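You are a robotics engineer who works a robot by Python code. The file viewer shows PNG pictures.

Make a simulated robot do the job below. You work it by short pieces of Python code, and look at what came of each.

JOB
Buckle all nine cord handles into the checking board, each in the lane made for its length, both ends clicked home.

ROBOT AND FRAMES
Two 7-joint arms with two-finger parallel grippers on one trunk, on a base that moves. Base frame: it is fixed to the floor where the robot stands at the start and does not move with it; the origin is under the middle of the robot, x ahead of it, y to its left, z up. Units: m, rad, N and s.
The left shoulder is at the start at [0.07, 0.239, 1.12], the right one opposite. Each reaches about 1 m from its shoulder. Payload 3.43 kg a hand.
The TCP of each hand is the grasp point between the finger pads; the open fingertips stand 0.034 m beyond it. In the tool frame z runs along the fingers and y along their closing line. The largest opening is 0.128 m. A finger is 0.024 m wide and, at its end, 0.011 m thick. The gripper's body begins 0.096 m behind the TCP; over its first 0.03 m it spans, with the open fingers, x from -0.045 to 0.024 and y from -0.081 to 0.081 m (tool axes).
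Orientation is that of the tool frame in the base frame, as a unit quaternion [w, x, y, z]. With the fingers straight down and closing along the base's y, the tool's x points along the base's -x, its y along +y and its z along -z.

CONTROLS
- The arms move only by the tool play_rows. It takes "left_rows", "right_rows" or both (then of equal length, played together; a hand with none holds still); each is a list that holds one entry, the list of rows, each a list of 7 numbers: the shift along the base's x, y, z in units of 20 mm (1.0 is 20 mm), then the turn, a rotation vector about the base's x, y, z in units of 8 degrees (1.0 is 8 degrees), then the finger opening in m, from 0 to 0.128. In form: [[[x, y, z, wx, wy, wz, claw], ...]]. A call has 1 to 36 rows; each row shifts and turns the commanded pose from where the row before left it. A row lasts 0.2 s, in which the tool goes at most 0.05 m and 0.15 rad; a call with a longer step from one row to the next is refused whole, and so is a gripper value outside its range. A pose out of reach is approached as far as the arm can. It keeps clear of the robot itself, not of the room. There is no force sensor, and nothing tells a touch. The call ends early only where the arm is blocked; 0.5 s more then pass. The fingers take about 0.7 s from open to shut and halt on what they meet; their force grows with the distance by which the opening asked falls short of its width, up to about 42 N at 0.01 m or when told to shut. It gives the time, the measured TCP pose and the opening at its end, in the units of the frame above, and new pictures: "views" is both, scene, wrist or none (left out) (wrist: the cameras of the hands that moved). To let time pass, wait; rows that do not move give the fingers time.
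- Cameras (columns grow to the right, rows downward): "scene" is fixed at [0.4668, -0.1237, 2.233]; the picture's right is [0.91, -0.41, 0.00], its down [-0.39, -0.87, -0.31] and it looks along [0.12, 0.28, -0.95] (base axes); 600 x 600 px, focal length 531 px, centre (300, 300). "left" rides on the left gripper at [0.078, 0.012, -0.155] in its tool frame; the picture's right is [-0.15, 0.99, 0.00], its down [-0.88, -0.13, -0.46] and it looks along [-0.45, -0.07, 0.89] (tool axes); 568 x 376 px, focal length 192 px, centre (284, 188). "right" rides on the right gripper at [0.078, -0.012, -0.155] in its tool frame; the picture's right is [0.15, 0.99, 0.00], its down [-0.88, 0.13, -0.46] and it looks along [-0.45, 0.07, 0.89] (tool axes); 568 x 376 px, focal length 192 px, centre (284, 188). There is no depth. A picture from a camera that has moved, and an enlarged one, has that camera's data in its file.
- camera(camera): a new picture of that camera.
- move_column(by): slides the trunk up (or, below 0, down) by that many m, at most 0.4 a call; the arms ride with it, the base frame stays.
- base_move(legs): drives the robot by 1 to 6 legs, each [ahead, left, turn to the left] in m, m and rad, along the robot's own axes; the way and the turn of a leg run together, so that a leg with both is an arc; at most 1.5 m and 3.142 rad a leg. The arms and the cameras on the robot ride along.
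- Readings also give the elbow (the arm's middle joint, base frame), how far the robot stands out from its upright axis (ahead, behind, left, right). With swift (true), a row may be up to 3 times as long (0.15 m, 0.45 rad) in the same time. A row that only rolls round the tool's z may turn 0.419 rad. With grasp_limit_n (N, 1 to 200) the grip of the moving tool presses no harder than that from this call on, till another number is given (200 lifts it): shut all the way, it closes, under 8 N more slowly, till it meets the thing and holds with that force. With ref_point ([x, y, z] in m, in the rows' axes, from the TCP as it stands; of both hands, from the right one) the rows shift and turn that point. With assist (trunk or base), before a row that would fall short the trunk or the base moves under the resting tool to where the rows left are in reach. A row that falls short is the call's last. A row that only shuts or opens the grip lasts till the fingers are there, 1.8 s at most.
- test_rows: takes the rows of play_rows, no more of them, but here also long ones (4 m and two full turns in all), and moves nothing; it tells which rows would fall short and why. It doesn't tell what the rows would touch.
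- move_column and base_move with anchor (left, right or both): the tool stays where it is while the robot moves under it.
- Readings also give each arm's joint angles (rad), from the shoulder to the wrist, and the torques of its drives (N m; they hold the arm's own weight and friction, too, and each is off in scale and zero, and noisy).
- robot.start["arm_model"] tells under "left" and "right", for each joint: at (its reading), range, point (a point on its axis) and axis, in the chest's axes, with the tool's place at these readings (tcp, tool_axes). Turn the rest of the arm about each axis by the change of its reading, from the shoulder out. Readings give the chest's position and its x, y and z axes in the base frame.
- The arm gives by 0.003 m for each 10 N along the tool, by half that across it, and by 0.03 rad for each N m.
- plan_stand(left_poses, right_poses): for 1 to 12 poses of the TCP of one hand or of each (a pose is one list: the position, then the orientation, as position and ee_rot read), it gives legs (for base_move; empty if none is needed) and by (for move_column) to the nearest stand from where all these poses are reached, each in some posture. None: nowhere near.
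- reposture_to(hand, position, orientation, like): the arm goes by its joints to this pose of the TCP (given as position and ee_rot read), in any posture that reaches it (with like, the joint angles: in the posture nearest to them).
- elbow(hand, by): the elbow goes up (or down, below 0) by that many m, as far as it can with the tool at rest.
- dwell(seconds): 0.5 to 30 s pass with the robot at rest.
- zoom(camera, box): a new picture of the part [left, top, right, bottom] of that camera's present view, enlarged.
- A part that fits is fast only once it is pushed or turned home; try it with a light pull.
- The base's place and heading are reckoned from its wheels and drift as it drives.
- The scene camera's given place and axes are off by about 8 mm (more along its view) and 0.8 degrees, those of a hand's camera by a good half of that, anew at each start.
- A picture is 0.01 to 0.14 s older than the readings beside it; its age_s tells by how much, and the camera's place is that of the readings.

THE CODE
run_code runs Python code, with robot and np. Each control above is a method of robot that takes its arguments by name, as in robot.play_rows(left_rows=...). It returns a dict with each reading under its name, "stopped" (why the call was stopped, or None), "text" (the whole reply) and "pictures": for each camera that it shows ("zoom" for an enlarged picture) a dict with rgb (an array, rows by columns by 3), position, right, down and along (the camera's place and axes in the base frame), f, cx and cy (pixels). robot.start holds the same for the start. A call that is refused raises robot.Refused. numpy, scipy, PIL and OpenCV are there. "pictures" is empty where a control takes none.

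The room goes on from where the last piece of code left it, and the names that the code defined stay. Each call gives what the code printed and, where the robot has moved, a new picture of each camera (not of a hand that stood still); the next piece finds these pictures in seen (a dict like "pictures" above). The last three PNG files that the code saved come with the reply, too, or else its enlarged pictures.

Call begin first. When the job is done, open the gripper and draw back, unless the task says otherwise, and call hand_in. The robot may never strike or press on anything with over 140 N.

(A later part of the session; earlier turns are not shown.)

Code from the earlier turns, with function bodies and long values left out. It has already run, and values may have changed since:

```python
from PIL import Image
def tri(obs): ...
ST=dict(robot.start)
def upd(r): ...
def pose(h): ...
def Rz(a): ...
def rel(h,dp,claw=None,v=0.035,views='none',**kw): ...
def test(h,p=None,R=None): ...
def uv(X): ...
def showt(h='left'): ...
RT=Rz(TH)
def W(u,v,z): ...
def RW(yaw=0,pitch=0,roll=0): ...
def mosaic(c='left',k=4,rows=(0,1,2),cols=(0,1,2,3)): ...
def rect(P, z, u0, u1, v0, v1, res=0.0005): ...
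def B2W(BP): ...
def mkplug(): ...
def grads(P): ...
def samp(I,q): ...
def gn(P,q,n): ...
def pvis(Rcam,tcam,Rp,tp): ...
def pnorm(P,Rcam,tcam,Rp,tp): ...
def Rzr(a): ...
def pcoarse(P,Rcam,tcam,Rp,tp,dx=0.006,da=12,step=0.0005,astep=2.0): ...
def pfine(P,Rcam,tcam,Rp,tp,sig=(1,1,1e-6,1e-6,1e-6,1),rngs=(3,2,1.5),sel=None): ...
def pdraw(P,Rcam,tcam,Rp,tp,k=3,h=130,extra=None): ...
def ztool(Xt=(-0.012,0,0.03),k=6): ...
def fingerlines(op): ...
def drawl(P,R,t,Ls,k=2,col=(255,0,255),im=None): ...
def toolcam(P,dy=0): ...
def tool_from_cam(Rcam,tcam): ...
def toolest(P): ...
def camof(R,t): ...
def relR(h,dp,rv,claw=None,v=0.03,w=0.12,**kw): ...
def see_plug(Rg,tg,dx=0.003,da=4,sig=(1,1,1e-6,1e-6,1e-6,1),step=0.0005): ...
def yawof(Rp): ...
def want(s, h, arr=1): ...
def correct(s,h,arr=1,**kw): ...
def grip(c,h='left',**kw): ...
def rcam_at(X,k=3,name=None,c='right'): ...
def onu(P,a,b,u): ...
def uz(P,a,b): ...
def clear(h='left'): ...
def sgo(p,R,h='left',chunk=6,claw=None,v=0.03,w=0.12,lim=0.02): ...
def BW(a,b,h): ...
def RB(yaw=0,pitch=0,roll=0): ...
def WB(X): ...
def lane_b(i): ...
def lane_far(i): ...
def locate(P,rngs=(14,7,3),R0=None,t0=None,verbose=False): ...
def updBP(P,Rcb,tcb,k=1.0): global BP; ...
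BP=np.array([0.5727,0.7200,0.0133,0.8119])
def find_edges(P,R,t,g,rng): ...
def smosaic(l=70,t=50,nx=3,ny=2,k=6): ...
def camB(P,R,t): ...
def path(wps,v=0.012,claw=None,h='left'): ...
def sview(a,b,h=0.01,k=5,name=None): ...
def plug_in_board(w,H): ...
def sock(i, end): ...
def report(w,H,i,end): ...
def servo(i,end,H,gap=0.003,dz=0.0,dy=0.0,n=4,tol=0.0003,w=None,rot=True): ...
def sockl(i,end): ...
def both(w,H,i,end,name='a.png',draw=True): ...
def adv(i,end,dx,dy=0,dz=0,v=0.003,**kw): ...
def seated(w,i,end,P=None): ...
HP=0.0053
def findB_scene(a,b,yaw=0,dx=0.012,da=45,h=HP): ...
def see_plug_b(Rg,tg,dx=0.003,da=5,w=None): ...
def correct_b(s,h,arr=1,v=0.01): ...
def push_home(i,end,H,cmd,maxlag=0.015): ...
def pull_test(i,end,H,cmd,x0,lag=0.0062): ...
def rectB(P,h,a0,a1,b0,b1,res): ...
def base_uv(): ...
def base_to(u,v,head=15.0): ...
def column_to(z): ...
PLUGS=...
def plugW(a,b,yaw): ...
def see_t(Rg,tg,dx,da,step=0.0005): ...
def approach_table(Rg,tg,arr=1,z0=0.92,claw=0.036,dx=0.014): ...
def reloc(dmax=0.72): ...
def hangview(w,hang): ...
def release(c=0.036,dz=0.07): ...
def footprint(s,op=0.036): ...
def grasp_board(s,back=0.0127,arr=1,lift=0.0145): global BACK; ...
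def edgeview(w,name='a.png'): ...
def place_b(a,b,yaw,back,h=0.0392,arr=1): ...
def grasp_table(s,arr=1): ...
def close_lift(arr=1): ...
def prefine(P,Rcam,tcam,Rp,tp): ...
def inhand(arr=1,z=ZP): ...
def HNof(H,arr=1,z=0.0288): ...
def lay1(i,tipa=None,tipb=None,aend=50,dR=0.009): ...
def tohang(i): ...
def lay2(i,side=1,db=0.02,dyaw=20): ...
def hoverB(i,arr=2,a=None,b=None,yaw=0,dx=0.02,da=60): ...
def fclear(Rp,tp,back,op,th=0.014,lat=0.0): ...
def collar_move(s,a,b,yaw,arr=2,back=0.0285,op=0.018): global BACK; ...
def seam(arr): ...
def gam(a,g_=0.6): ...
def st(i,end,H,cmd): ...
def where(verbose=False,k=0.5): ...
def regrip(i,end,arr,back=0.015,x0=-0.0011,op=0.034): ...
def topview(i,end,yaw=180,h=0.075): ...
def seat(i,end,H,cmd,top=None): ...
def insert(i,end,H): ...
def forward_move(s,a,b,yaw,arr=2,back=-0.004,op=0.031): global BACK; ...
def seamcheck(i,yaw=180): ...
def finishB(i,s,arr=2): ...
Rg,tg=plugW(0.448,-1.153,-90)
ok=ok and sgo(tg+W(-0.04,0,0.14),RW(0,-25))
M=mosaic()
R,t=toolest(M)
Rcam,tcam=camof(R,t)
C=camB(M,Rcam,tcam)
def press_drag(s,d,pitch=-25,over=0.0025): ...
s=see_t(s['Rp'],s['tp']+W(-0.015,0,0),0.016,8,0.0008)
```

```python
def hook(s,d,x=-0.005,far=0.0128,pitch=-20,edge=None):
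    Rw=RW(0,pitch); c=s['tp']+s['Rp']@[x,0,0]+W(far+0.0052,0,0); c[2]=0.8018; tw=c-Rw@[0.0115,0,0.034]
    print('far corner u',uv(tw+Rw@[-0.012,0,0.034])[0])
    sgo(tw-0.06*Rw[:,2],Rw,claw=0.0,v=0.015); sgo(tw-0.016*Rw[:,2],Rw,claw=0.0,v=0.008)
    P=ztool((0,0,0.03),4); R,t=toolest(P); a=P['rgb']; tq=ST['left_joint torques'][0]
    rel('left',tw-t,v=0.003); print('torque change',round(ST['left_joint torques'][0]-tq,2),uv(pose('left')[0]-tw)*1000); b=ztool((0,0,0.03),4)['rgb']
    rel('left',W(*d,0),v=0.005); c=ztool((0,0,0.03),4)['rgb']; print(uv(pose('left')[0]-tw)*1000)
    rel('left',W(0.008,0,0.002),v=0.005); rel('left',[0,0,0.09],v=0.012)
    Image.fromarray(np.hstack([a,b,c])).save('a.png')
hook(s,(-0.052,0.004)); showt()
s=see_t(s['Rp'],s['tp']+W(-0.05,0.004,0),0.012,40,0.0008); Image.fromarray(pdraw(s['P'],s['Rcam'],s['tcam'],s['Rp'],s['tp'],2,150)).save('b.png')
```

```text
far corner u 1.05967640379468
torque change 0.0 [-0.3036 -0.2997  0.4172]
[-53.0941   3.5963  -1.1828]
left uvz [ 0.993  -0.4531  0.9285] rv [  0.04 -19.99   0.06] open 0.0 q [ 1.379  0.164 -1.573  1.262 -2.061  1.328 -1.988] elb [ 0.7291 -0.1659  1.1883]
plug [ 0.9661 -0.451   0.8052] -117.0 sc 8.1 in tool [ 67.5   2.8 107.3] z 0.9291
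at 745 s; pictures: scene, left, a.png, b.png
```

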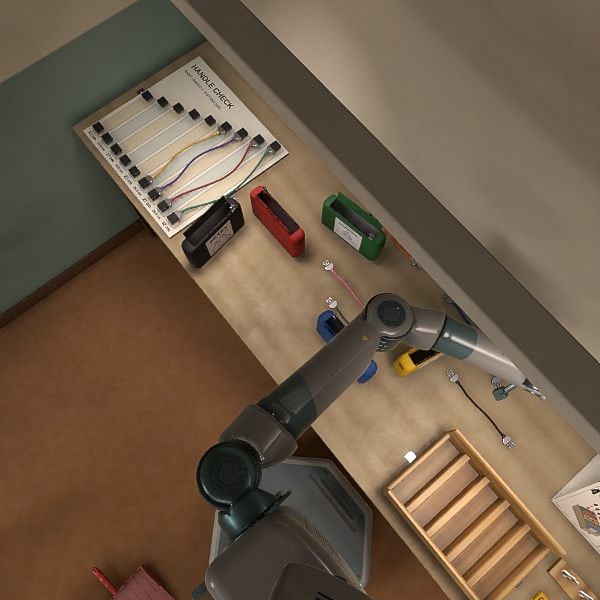

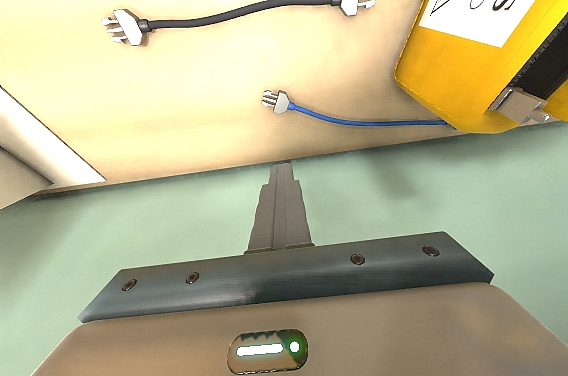

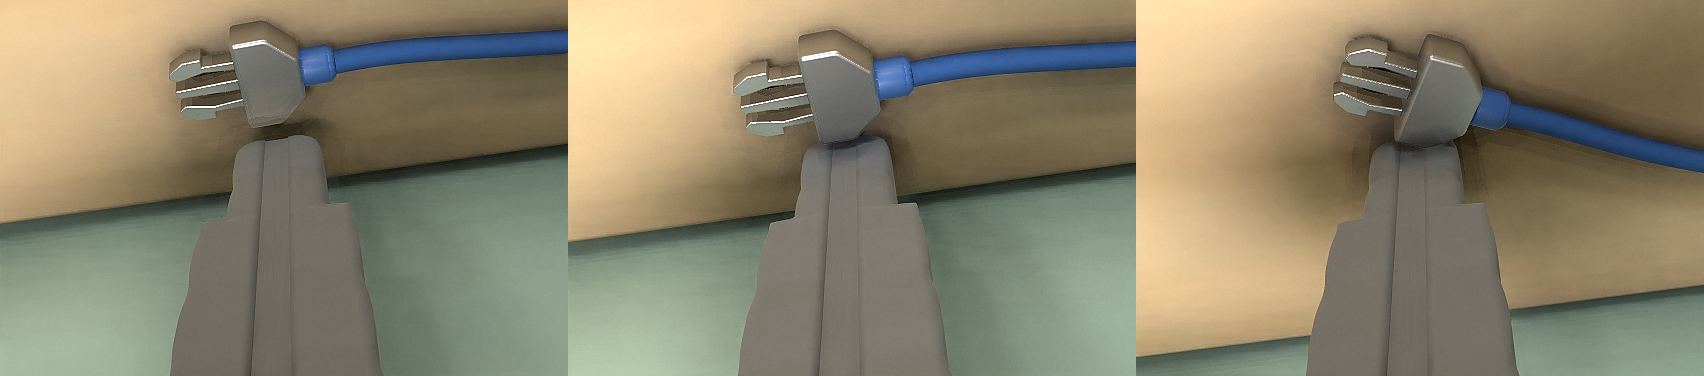

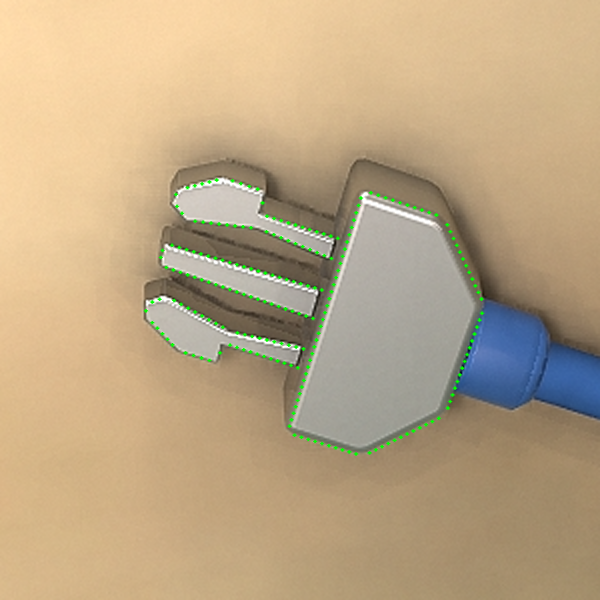

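```python
ok=sgo(W(0.88,-0.44,1.04),RW(20,0),claw=0.036) and sgo(W(0.88,-0.44,1.04),RW(130)) and sgo(W(0.90,-0.44,1.04),RW(243)); showt()
Rw,tw=want(s,0); print(test('left',tw,Rw))
s=approach_table(s['Rp'],s['tp'],z0=0.93,dx=0.005); showt()
H=grasp_table(s); showt()
```

```text
left uvz [ 0.9013 -0.4405  1.0407] rv [   0.17    0.25 -117.09] open 0.0362 q [ 1.44   0.204 -1.335  1.384 -1.74   1.752  2.244] elb [ 0.7301 -0.1483  1.2236]
every row is in reach
plug [ 0.9667 -0.451   0.8052] -117.6 sc 7.5 in tool [-13.2   1.9 125.8] z 0.931
left uvz [ 0.9711 -0.4392  0.9312] rv [   0.15    0.12 -117.18] open 0.0362 q [ 1.34   0.094 -1.403  0.997 -1.843  1.562  1.977] elb [ 0.7294 -0.1951  1.1787]
plug [ 0.9659 -0.4503  0.8052] -117.9 sc 7.7 in tool [-12.5  -0.6  67.4] z 0.8725
plug [ 0.9664 -0.4503  0.8052] -118.0 sc 8.2 in tool [-13.   -0.3  42.9] z 0.8481
plug [ 0.9661 -0.4506  0.8052] -117.7 sc 8.3 in tool [-13.4   0.1  31.3] z 0.8365
torque change -1.52 z 0.8332
inhand [-12.33  -0.8   28.6 ] yaw 0.74 (edge fit y -0.65 yaw -0.26 ) sc 8.4
opening 0.025
inhand [-12.46  -0.07  28.6 ] yaw 0.48 (edge fit y -0.02 yaw -0.02 ) sc 7.3
inhand [-12.6   -0.02  28.6 ] yaw 0.4 (edge fit y -0.17 yaw 1.1 ) sc 7.6
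left uvz [ 0.9725 -0.4395  0.8517] rv [  -0.     -0.   -117.66] open 0.025 q [ 1.251  0.049 -1.443  0.867 -1.888  1.443  1.902] elb [ 0.7165 -0.2151  1.1418]
at 766 s; pictures: scene, left, a.png
```

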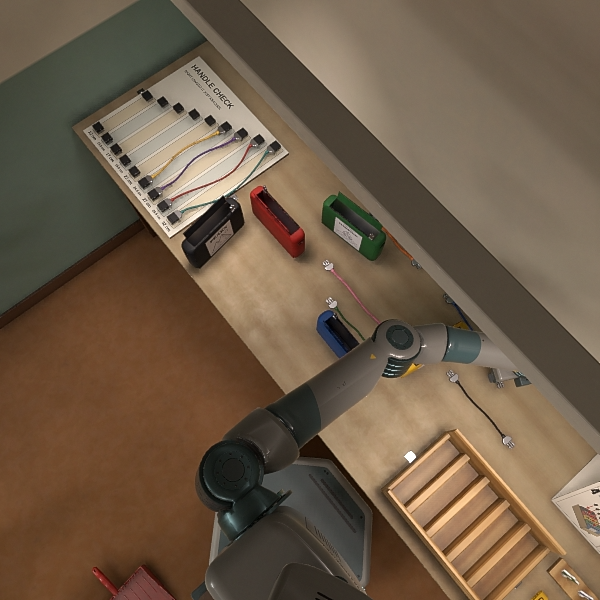

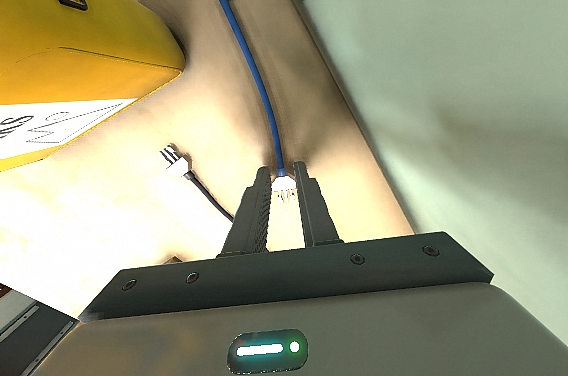

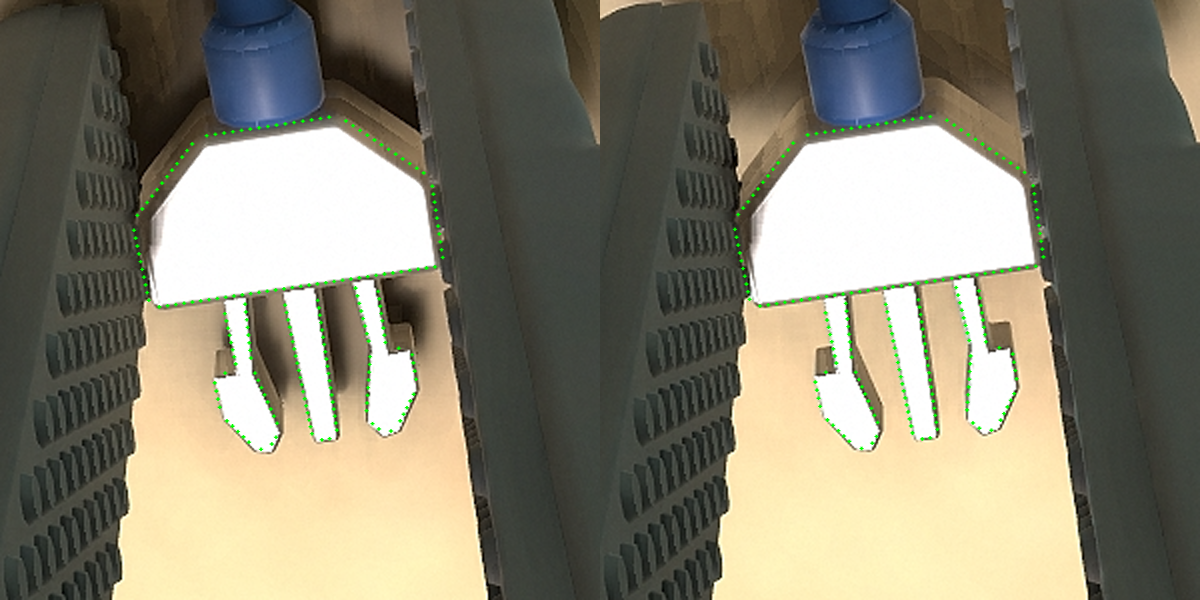

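```python
p0,R_=pose('left')
path([(W(0.973,-0.44,0.98),R_),(W(0.973,-0.44,1.13),R_)],v=0.012); showt(); z=sview(0.40,-1.08,0.02,4,'a.png')
path([(W(0.90,-0.45,1.15),R_)],v=0.012)
column_to(ST['chest position'][2]+0.12); showt(); print(clear())
```

```text
left uvz [ 0.9742 -0.4394  1.1309] rv [  -0.     -0.   -117.66] open 0.025 q [ 1.604  0.08  -1.314  0.983 -1.691  1.801  1.977] elb [ 0.7388 -0.2023  1.294 ]
left uvz [ 0.8993 -0.4502  1.27  ] rv [  -0.     -0.   -117.66] open 0.025 q [ 1.676  0.187 -1.424  1.333 -1.511  1.752  2.244] elb [ 0.7292 -0.1585  1.4446]
(0.10266482397799706, 1.108536756803528)
at 776 s; pictures: scene, right, left, a.png
```

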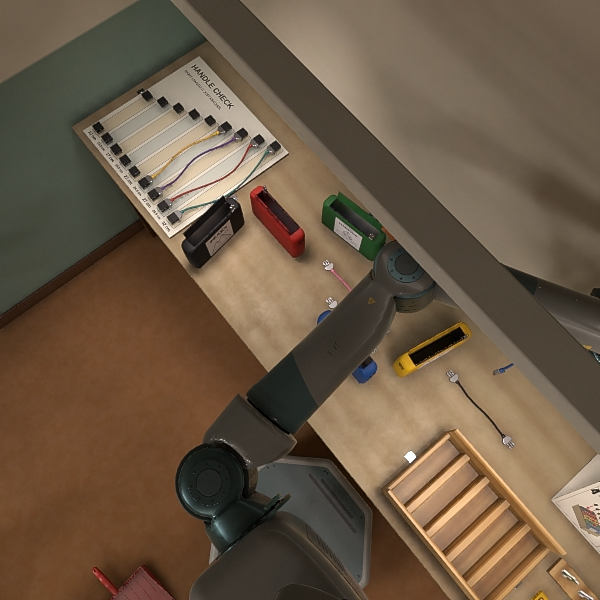

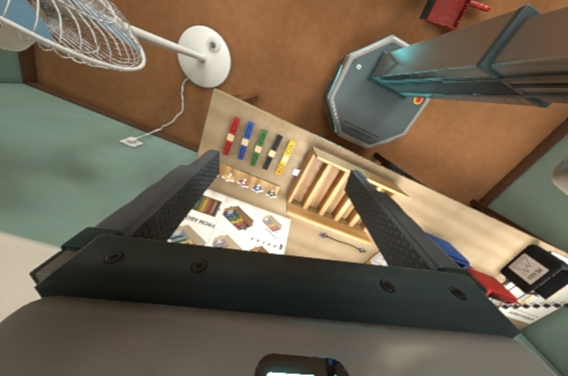

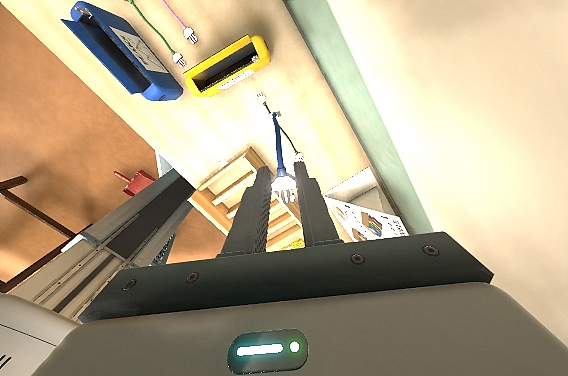

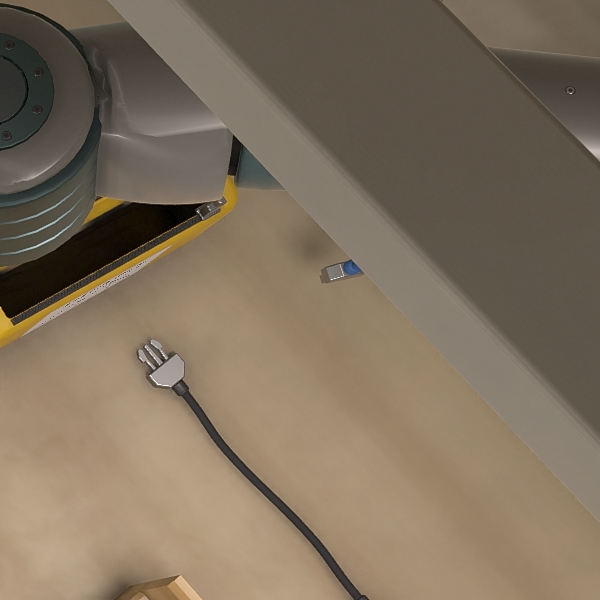

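```python
print(PLUGS); showt(); print(base_uv())
```

```text
{'teal': (0.288, -0.735, -90), 'pink': (0.25, -0.838, -90), 'green': (0.186, -0.687, 90), 'purple': (-0.045, -0.697, 90), 'yellow': (0.22, -1.062, 90), 'black': (0.305, -1.053, 90)}
left uvz [ 0.8993 -0.4502  1.27  ] rv [  -0.     -0.   -117.66] open 0.025 q [ 1.676  0.187 -1.424  1.333 -1.511  1.752  2.244] elb [ 0.7292 -0.1585  1.4446]
(array([ 0.2368, -0.4498]), 0.265)
at 776 s; pictures: none, as the robot has not moved
```

```python
ok=sgo(W(0.89,-0.05,1.28),RW(200),v=0.02); showt(); print(ok,clear('left'))
if ok:
    base_to(0.18,-0.45); showt()
    base_to(0.18,0.20); showt(); print(clear('left'))
```

```text
left uvz [ 0.8911 -0.05    1.2804] rv [  -0.18   -0.14 -160.09] open 0.025 q [ 1.672  0.894 -1.395  1.482 -1.527  1.827  0.944] elb [0.6002 0.1059 1.429 ]
True (0.08434249893874257, 0.8441232657580582)
base (array([ 0.179 , -0.4505]), 0.265) None
left uvz [ 0.8351 -0.0497  1.2792] rv [  -0.34   -0.12 -160.09] open 0.025 q [ 1.672  0.89  -1.395  1.478 -1.529  1.827  0.944] elb [0.5413 0.1052 1.4315]
base (array([0.1771, 0.2112]), 0.262) None
left uvz [0.8337 0.607  1.2804] rv [  -0.     -0.   -160.45] open 0.025 q [ 1.672  0.892 -1.395  1.482 -1.529  1.827  0.946] elb [0.5429 0.7691 1.4295]
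(0.06837265323051, 0.18089496042808723)
at 790 s; pictures: scene, right, left
```

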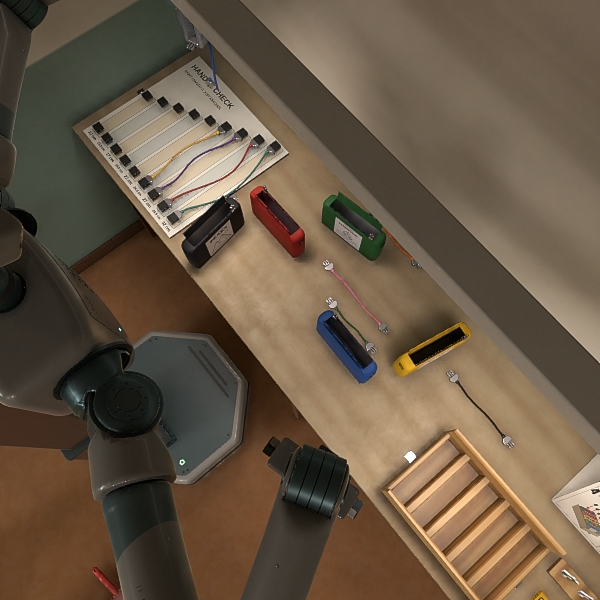

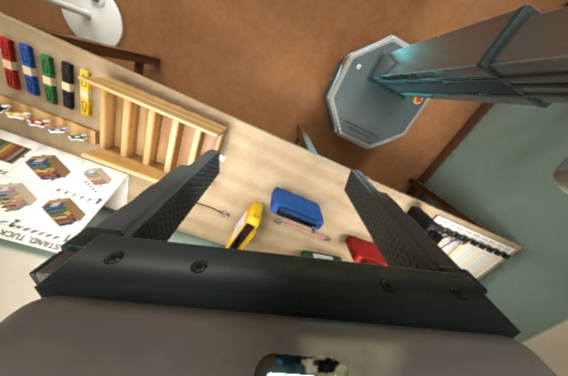

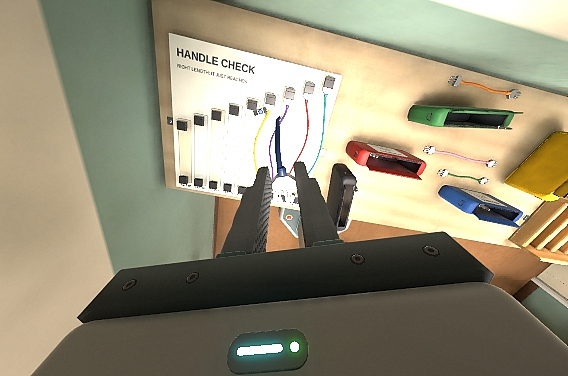

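```python
ok=sgo(W(0.80,0.68,1.27),RW(180),v=0.02); column_to(1.34); showt(); print(ok,clear('left'))
w=reloc()
ok,hang=tohang(4); w=reloc(); P,z=hangview(w,hang); showt(); print(w['t'])
Image.fromarray(robot.start['pictures']['scene']['rgb']).save('b.png')
```

```text
left uvz [0.7988 0.6807 1.2163] rv [  -0.05   -0.36 -179.94] open 0.025 q [ 1.648  1.042 -1.382  1.527 -1.541  1.824  0.497] elb [0.4938 0.8109 1.3677]
True (0.11885259141466945, 0.13907554661491323)
locate n 149 med 0.81 out 0.4 d [26.  -0.7 -6.6] [-1.21 -2.66 -1.63]
BP [0.5778 0.7167 0.0011 0.8119]
locate n 170 med 0.31 out 0.15 d [-2.   6.6  3.8] [-0.31  0.28 -0.78]
BP [0.5778 0.7167 0.0011 0.8119]
expected [0.2315 0.006  0.0732]
left uvz [0.7805 0.7179 1.137 ] rv [   0.25    0.51 -179.94] open 0.025 q [ 1.517  1.136 -1.405  1.576 -1.599  1.686  0.44 ] elb [0.4604 0.8312 1.3361]
[0.1951 0.0035 0.3257]
at 806 s; pictures: scene, right, left, a.png, b.png
```

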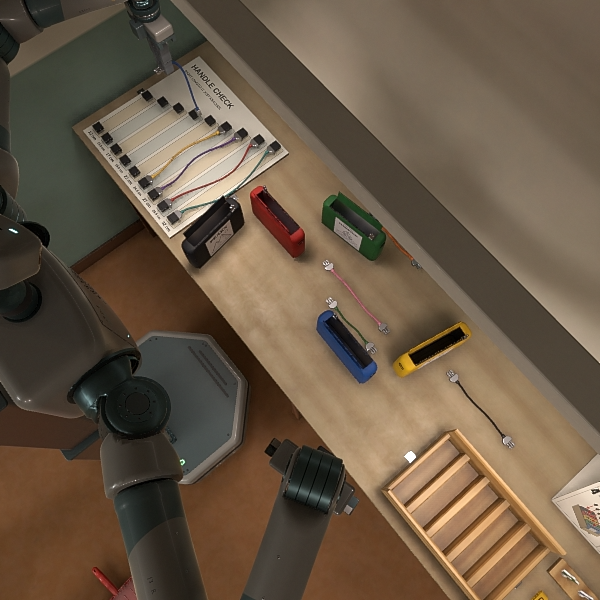

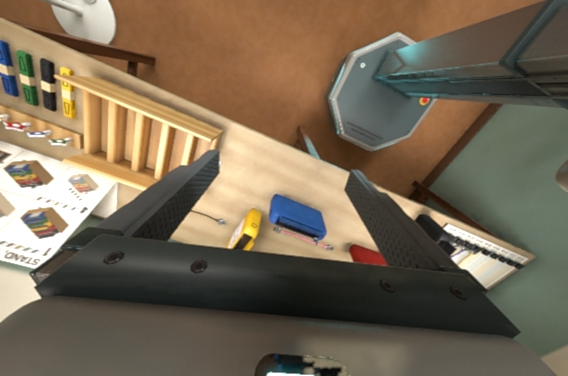

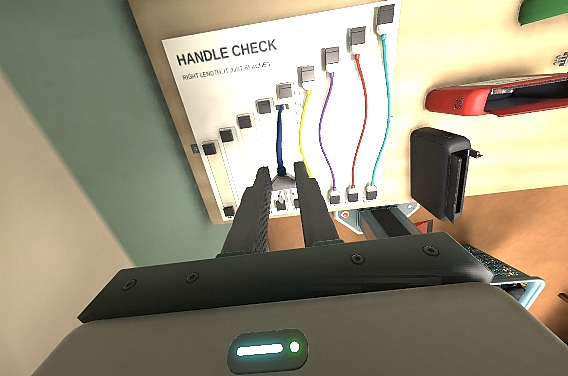

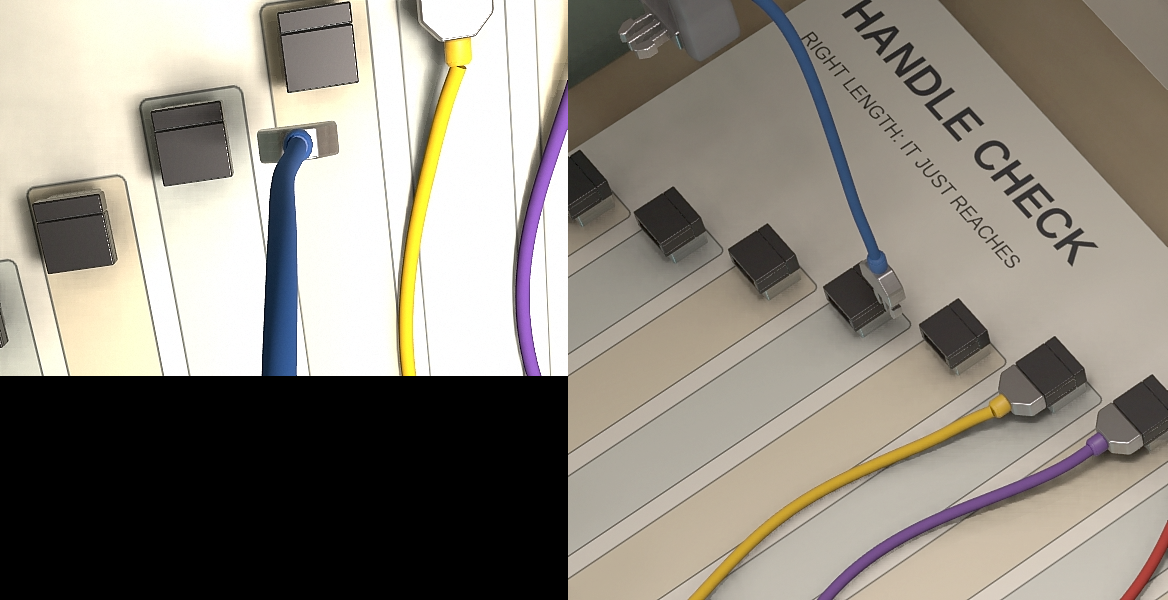

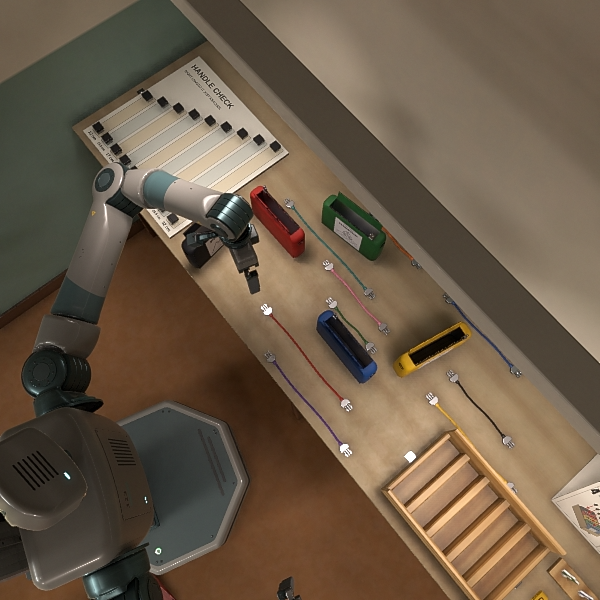

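```python
X,e=tri([(P,299,143),(z,877-568,262)]); print(X,e)
print(lane_far(4),hang, w['t'], WB(pose('left')[0]))
```

```text
[0.2432 0.0003 0.0996] [0.0034, 0.0034]
0.25745 0.28245000000000003 [0.1951 0.0035 0.3257] [0.2027 0.0009 0.3251]
at 806 s; pictures: none, as the robot has not moved
```

```python
lay1(4); z=sview(0.2,0,0.02,k=5,name='b.png'); showt(); print(WB(pose('left')[0]))
```

```text
left uvz [0.6099 0.7163 0.9884] rv [   0.11   -0.56 -179.82] open 0.025 q [ 1.18   1.468 -1.491  2.053 -1.749  1.312  0.609] elb [0.3218 0.8791 1.3175]
[ 0.032  -0.0005  0.1765]
at 814 s; pictures: scene, left, b.png
```

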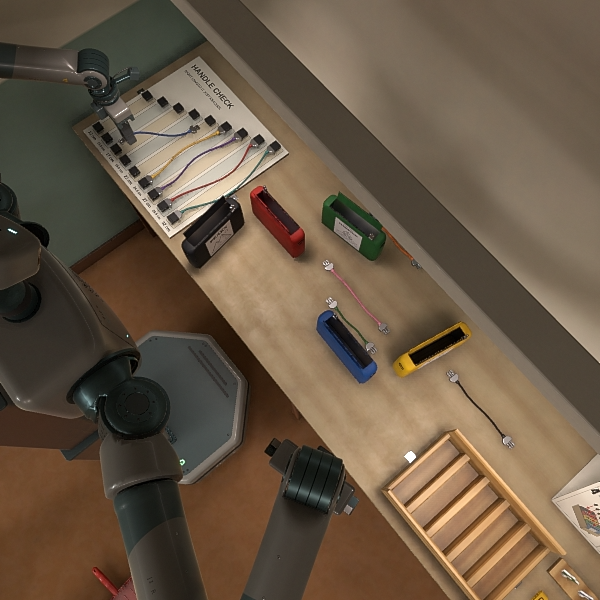

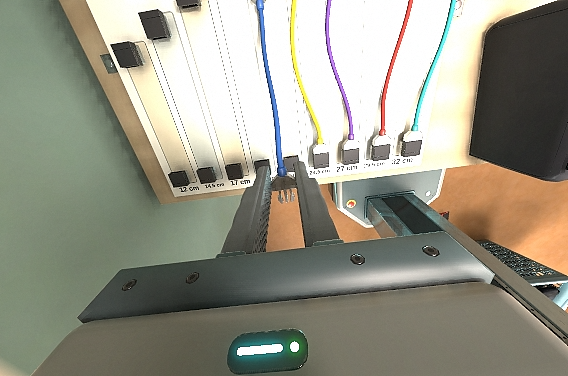

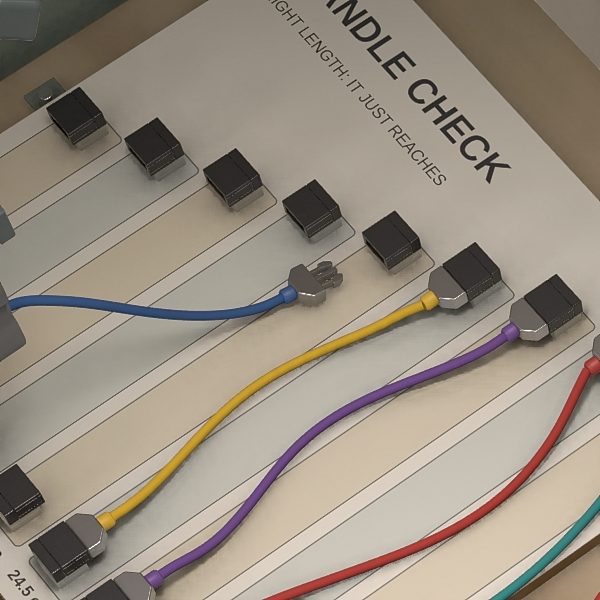

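```python
lay2(4); w=reloc(); z=sview(0.13,0,0.02,k=4,name='b.png'); H1=inhand(1); HN=HNof(H); print(HN['t']); showt()
```

```text
locate n 101 med 0.23 out 0.13 d [-1.   5.   1.4] [-0.04  0.39 -0.89]
BP [0.5778 0.7167 0.0011 0.8119]
inhand [-12.76   0.15  28.6 ] yaw 0.71 (edge fit y 0.12 yaw 0.81 ) sc 6.9
inhand [-12.75   0.14  28.6 ] yaw 0.7 (edge fit y 0.14 yaw 0.7 ) sc 6.9
[-0.0127  0.0001  0.0288]
left uvz [0.6151 0.7179 0.8664] rv [  0.36  -0.05 179.93] open 0.025 q [ 1.042  1.339 -1.634  1.887 -1.897  1.072  0.639] elb [0.3627 0.8597 1.2753]
at 818 s; pictures: scene, left, b.png
```

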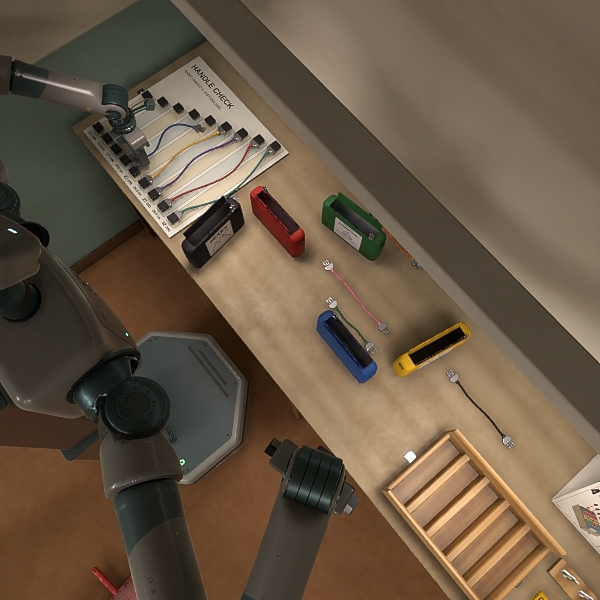

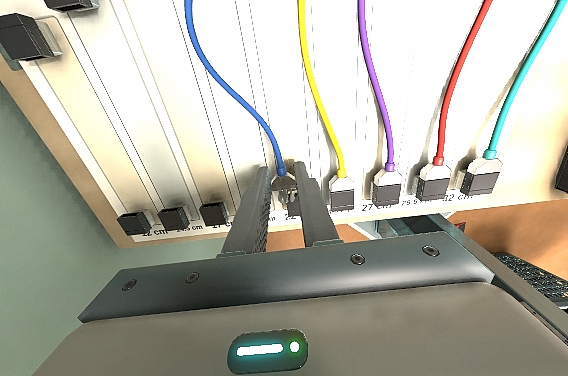

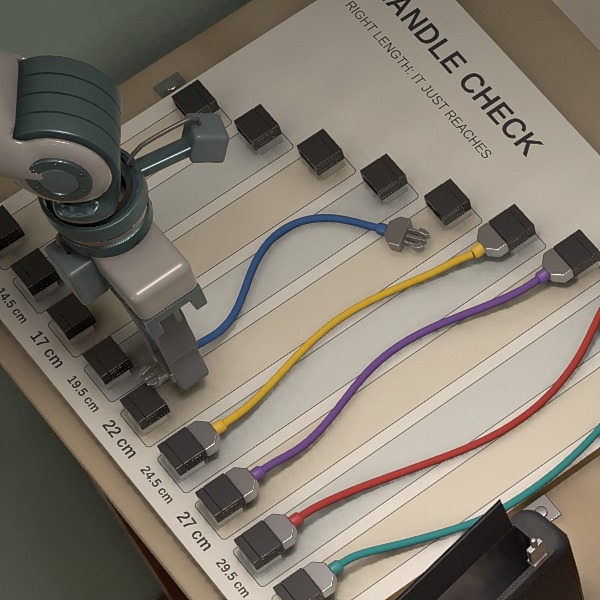

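```python
ok=insert(4,0,HN); print(ok); z=sview(0.13,0,0.02,k=4,name='b.png')
```

```text
face [-23.12  -1.19   8.76] tip [-6.13 -0.75  8.82] rot [-0.1  -0.18  1.46] n 89 0.06
face [-24.75  -0.44   3.2 ] tip [-7.75 -0.45  3.21] rot [-0.11 -0.04 -0.04] n 91 0.04
face [-24.75  -0.44   3.2 ] tip [-7.75 -0.45  3.21] rot [-0.11 -0.04 -0.04] n 91 0.04
face [-24.49  -0.18   0.62] tip [-7.5  -0.23  0.44] rot [-0.17  0.63 -0.18] n 89 0.05
face [-23.11   0.18  -0.61] tip [-6.11  0.11 -0.86] rot [-0.07  0.82 -0.23] n 89 0.06
face [-17.28   0.44   1.11] tip [-0.28  0.53  1.26] rot [ 0.21 -0.5   0.32] n 86 0.05
face [-16.1    0.54   1.61] tip [0.89 0.51 1.81] rot [-0.03 -0.66 -0.12] n 90 0.05
face [-16.3    0.46   0.78] tip [0.7  0.45 0.84] rot [ 0.04 -0.21 -0.05] n 87 0.05
face [-17.51  -0.23  -1.83] tip [-0.51 -0.25 -1.8 ] rot [ 0.02 -0.1  -0.06] n 92 0.13
face [-17.51  -0.23  -1.83] tip [-0.51 -0.25 -1.8 ] rot [ 0.02 -0.1  -0.06] n 92 0.13
not aligned
False
at 823 s; pictures: scene, left, a.png, b.png
```

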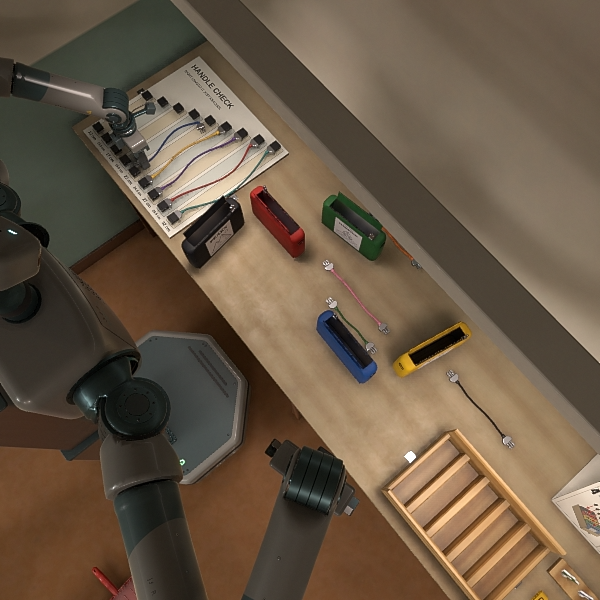

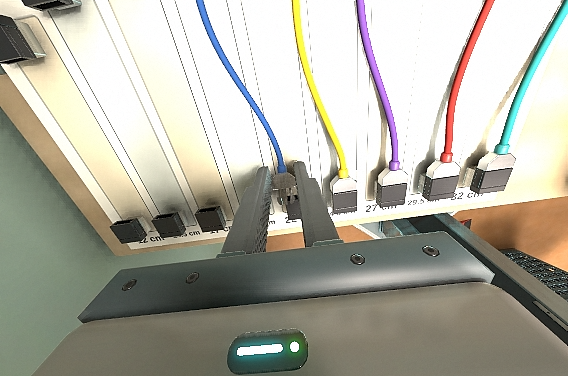

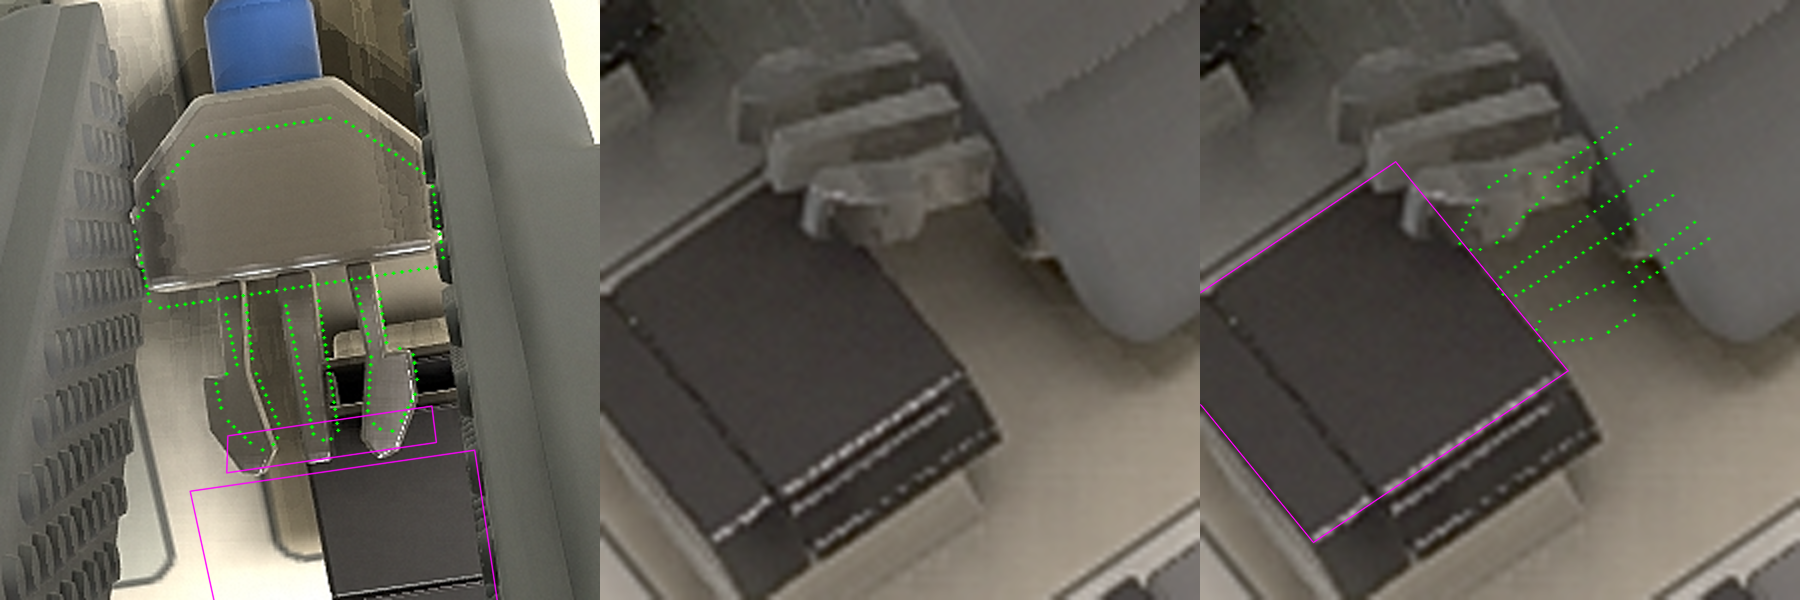

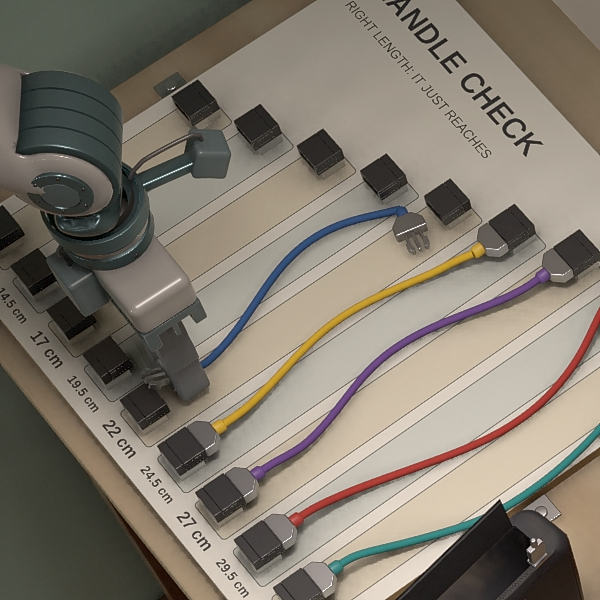

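```python
Rb,tb=B2W(BP)
rel('left',Rb@np.array([0.006,0,0.006]),v=0.005); rel('left',Rb@np.array([0.008,0,0.02]),v=0.008); showt()
```

```text
left uvz [0.6261 0.7172 0.8782] rv [ -0.35   0.05 178.55] open 0.025 q [ 1.101  1.337 -1.663  1.883 -1.871  1.087  0.602] elb [0.3672 0.8649 1.2784]
at 825 s; pictures: scene, left
```

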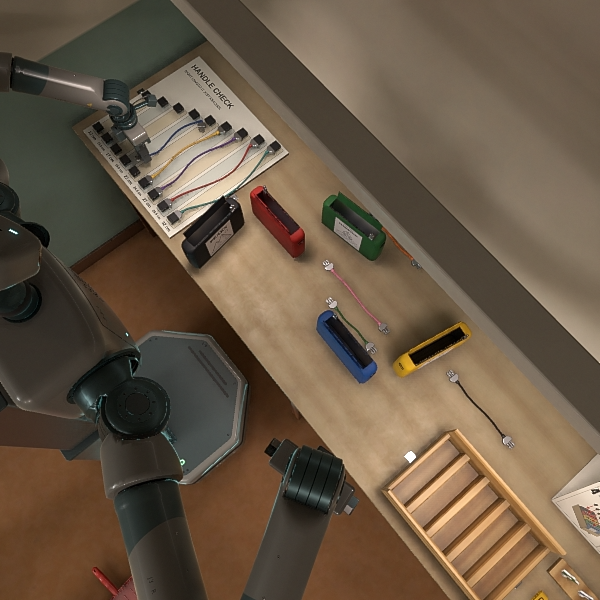

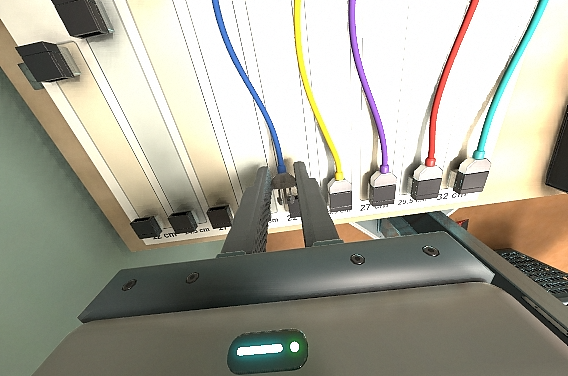

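```python
print(BP)
def cam0(M):
    R,t=toolest(M); Rc_,tc_=camof(R,t); Rb,tb=B2W(BP); return Rb.T@Rc_,Rb.T@(tc_-tb)
M=mosaic(); M['dmax']=0.72; R0,t0=cam0(M); res=[]
for da_ in(-0.008,0,0.008):
  for db_ in np.arange(-0.024,0.0241,0.004):
    try:
        R,t,n,e=locate(M,rngs=(14,7,3),R0=R0,t0=t0+[da_,db_,0]); res.append((n,e,da_,db_,(t-t0)*1000,R,t))
    except Exception as ex: pass
for r in sorted(res,key=lambda r:-r[0])[:40]: print(r[0],round(r[1],2),r[2],round(r[3],3),r[4].round(1))
```

```text
[ 0.5807  0.7161 -0.0117  0.8119]
332 0.19 -0.008 0.008 [-7.  10.7  0.3]
332 0.19 -0.008 0.012 [-7.  10.7  0.3]
305 0.13 -0.008 0.016 [-7.2 10.6  0.3]
267 0.16 0 0.008 [-2.  10.7  0.3]
266 0.16 0 0.012 [-2.  10.7  0.3]
218 0.1 0.008 0.012 [ 8.6 10.7  0.3]
216 0.09 0.008 0.008 [ 8.6 10.7  0.3]
131 0.07 -0.008 0.004 [-7.3 -0.2  0.3]
130 0.06 -0.008 -0.004 [-7.4 -0.2  0.3]
130 0.06 -0.008 0.0 [-7.4 -0.2  0.3]
118 0.08 0 0.02 [-2.3 21.5  0.3]
118 0.09 0 0.024 [-2.3 21.5  0.3]
115 0.1 -0.008 -0.024 [ -7.  -28.4   0.3]
109 0.04 -0.008 0.02 [-7.2 21.6  0.3]
109 0.04 -0.008 0.024 [-7.2 21.6  0.3]
101 0.04 0.008 -0.004 [ 8.1 -0.2  0.3]
101 0.04 0.008 0.0 [ 8.1 -0.1  0.3]
100 0.12 0 -0.004 [-4.3 -0.2  0.3]
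99 0.04 0 0.0 [-2.2 -0.2  0.3]
99 0.05 0.008 0.004 [ 8.  -0.1  0.3]
92 0.05 0.008 0.02 [ 7.2 21.5  0.3]
92 0.05 0.008 0.024 [ 7.2 21.5  0.3]
88 0.2 0 -0.024 [ -2.5 -28.8  -0.1]
56 0.18 0 0.004 [-4.  -1.1 -1.4]
42 0.59 0.008 0.016 [ 6.3 14.2 -2.1]
41 0.44 0 0.016 [-8.6 11.6  3.4]
39 1.2 -0.008 -0.008 [-4.7 -6.7 -1. ]
32 0.48 -0.008 -0.012 [-13.9 -13.3   3.5]
31 0.31 -0.008 -0.016 [-12.9 -13.5   3.5]
28 0.3 -0.008 -0.02 [-13.  -28.5  -2.4]
27 0.25 0 -0.016 [ -3.1 -18.3  -0.5]
24 0.3 0 -0.012 [ -4.9 -13.5   3. ]
22 0.36 0.008 -0.016 [ -1.9 -23.4   6.2]
18 0.42 0 -0.02 [  3.5 -20.   -2.6]
17 0.89 0.008 -0.012 [ 9.3 -2.1 -0.9]
17 0.5 0.008 -0.008 [  9.2 -16.9  -0.1]
16 0.23 0 -0.008 [  5.1 -10.2  -1. ]
16 0.91 0.008 -0.024 [ -2.9 -25.7   4.1]
13 0.07 0.008 -0.02 [  9.2 -16.4  -0.3]
at 825 s; pictures: 4090_zoom.png, 4091_zoom.png, 4092_zoom.png
```

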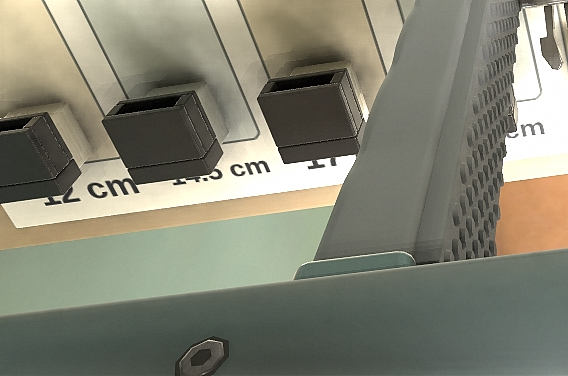

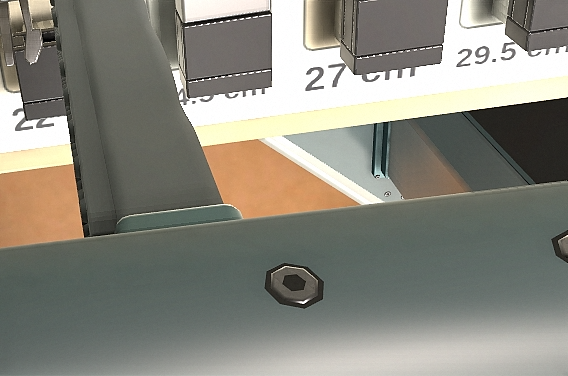

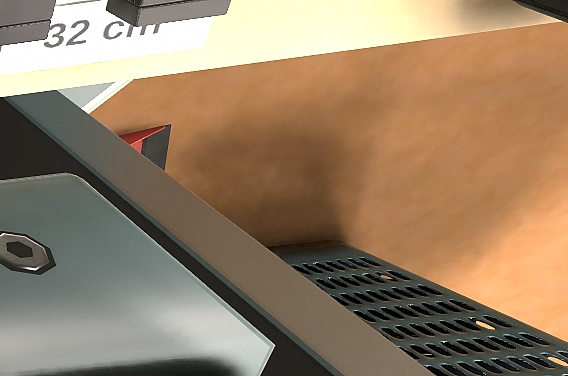

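```python
def multi(M,As=(-0.016,-0.008,0,0.008,0.016),Bs=np.arange(-0.03,0.0301,0.005)):
    R0,t0=cam0(M); res=[]
    for da_ in As:
        for db_ in Bs:
            try:
                R,t,n,e=locate(M,rngs=(14,7,3),R0=R0,t0=t0+[da_,db_,0]); res.append((n*(e<0.3),n,e,R,t))
            except Exception as ex: pass
    res.sort(key=lambda r:-r[0]); _,n,e,R,t=res[0]
    R,t,n,e=locate(M,rngs=(8,4,2.5),R0=R,t0=t)
    alt=[r[1] for r in res if abs(r[4][1]-t[1])>0.004][:1]
    print('multi n',n,round(e,2),'shift',((t-t0)*1000).round(1),'best other',alt); return R,t,n,e
def reloc(dmax=0.72):
    M=mosaic(); M['dmax']=dmax; Rcb,tcb,n,e=multi(M)
    if n>150 and e<0.3: updBP(M,Rcb,tcb,1.0)
    print('BP',BP); Rtb,ttb=tool_from_cam(Rcb,tcb); return dict(M=M,Rc=Rcb,tc=tcb,R=Rtb,t=ttb,n=n,e=e)
import time; t_=time.time()
w=reloc(); print(time.time()-t_); w=where(True); print(w['t'],w['n'],w['e'])
H1=inhand(1); both(w,HN,4,0)
```

```text
multi n 315 0.17 shift [-7.  10.7  0.3] best other [129]
BP [ 0.5877  0.7056 -0.0138  0.8119]
15.692018270492554
locate n 315 med 0.18 out 0.03 d [ 0.   0.  -0.4] [-0.05 -0.   -0.  ]
[0.0376 0.0122 0.0667] 315 0.17681820658275843
inhand [-10.94  -0.3   28.6 ] yaw 0.3 (edge fit y -0.17 yaw -2.0 ) sc 4.4
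at 825 s; pictures: a.png
```

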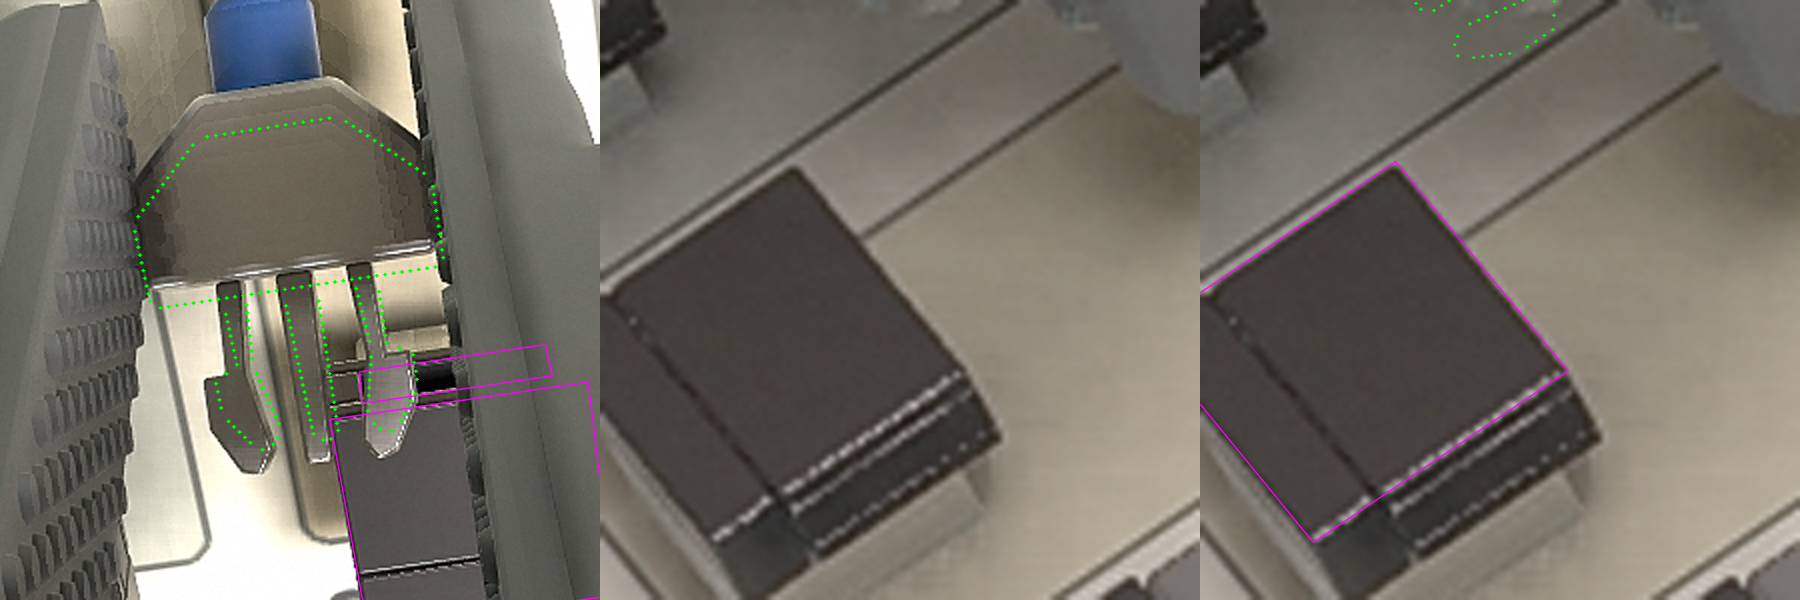

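```python
path([(BW(0.047,0.0,0.062),RB(180)),(BW(0.047,0.0,0.040),RB(180))],v=0.006); w=where(True); print(w['t'])
Rb,tb=B2W(BP); rel('left',Rb@(np.array([0.047,0,0.0362])-w['t']),v=0.003); grip(0.034); upd(robot.dwell(seconds=0.6)); rel('left',[0,0,0.03],v=0.008)
s=see_plug_b(Rz(180),np.array([0.034,0,HP]),0.008,30); Image.fromarray(footprint(s,0.034)).save('b.png'); z=sview(0.13,0,0.02,k=4,name='c.png'); print(fclear(s['Rp'],s['tp'],0.013,0.034))
```

```text
locate n 316 med 0.19 out 0.03 d [ 0.4  0.3 -1.5] [-0.2   0.02 -0.04]
[0.0472 0.     0.0431]
plug [ 0.0283 -0.0007  0.0053] -167.1 sc 7.2 173 0.37 in tool [-18.3   1.   58.6]
11.6
at 831 s; pictures: scene, left, b.png, c.png
```

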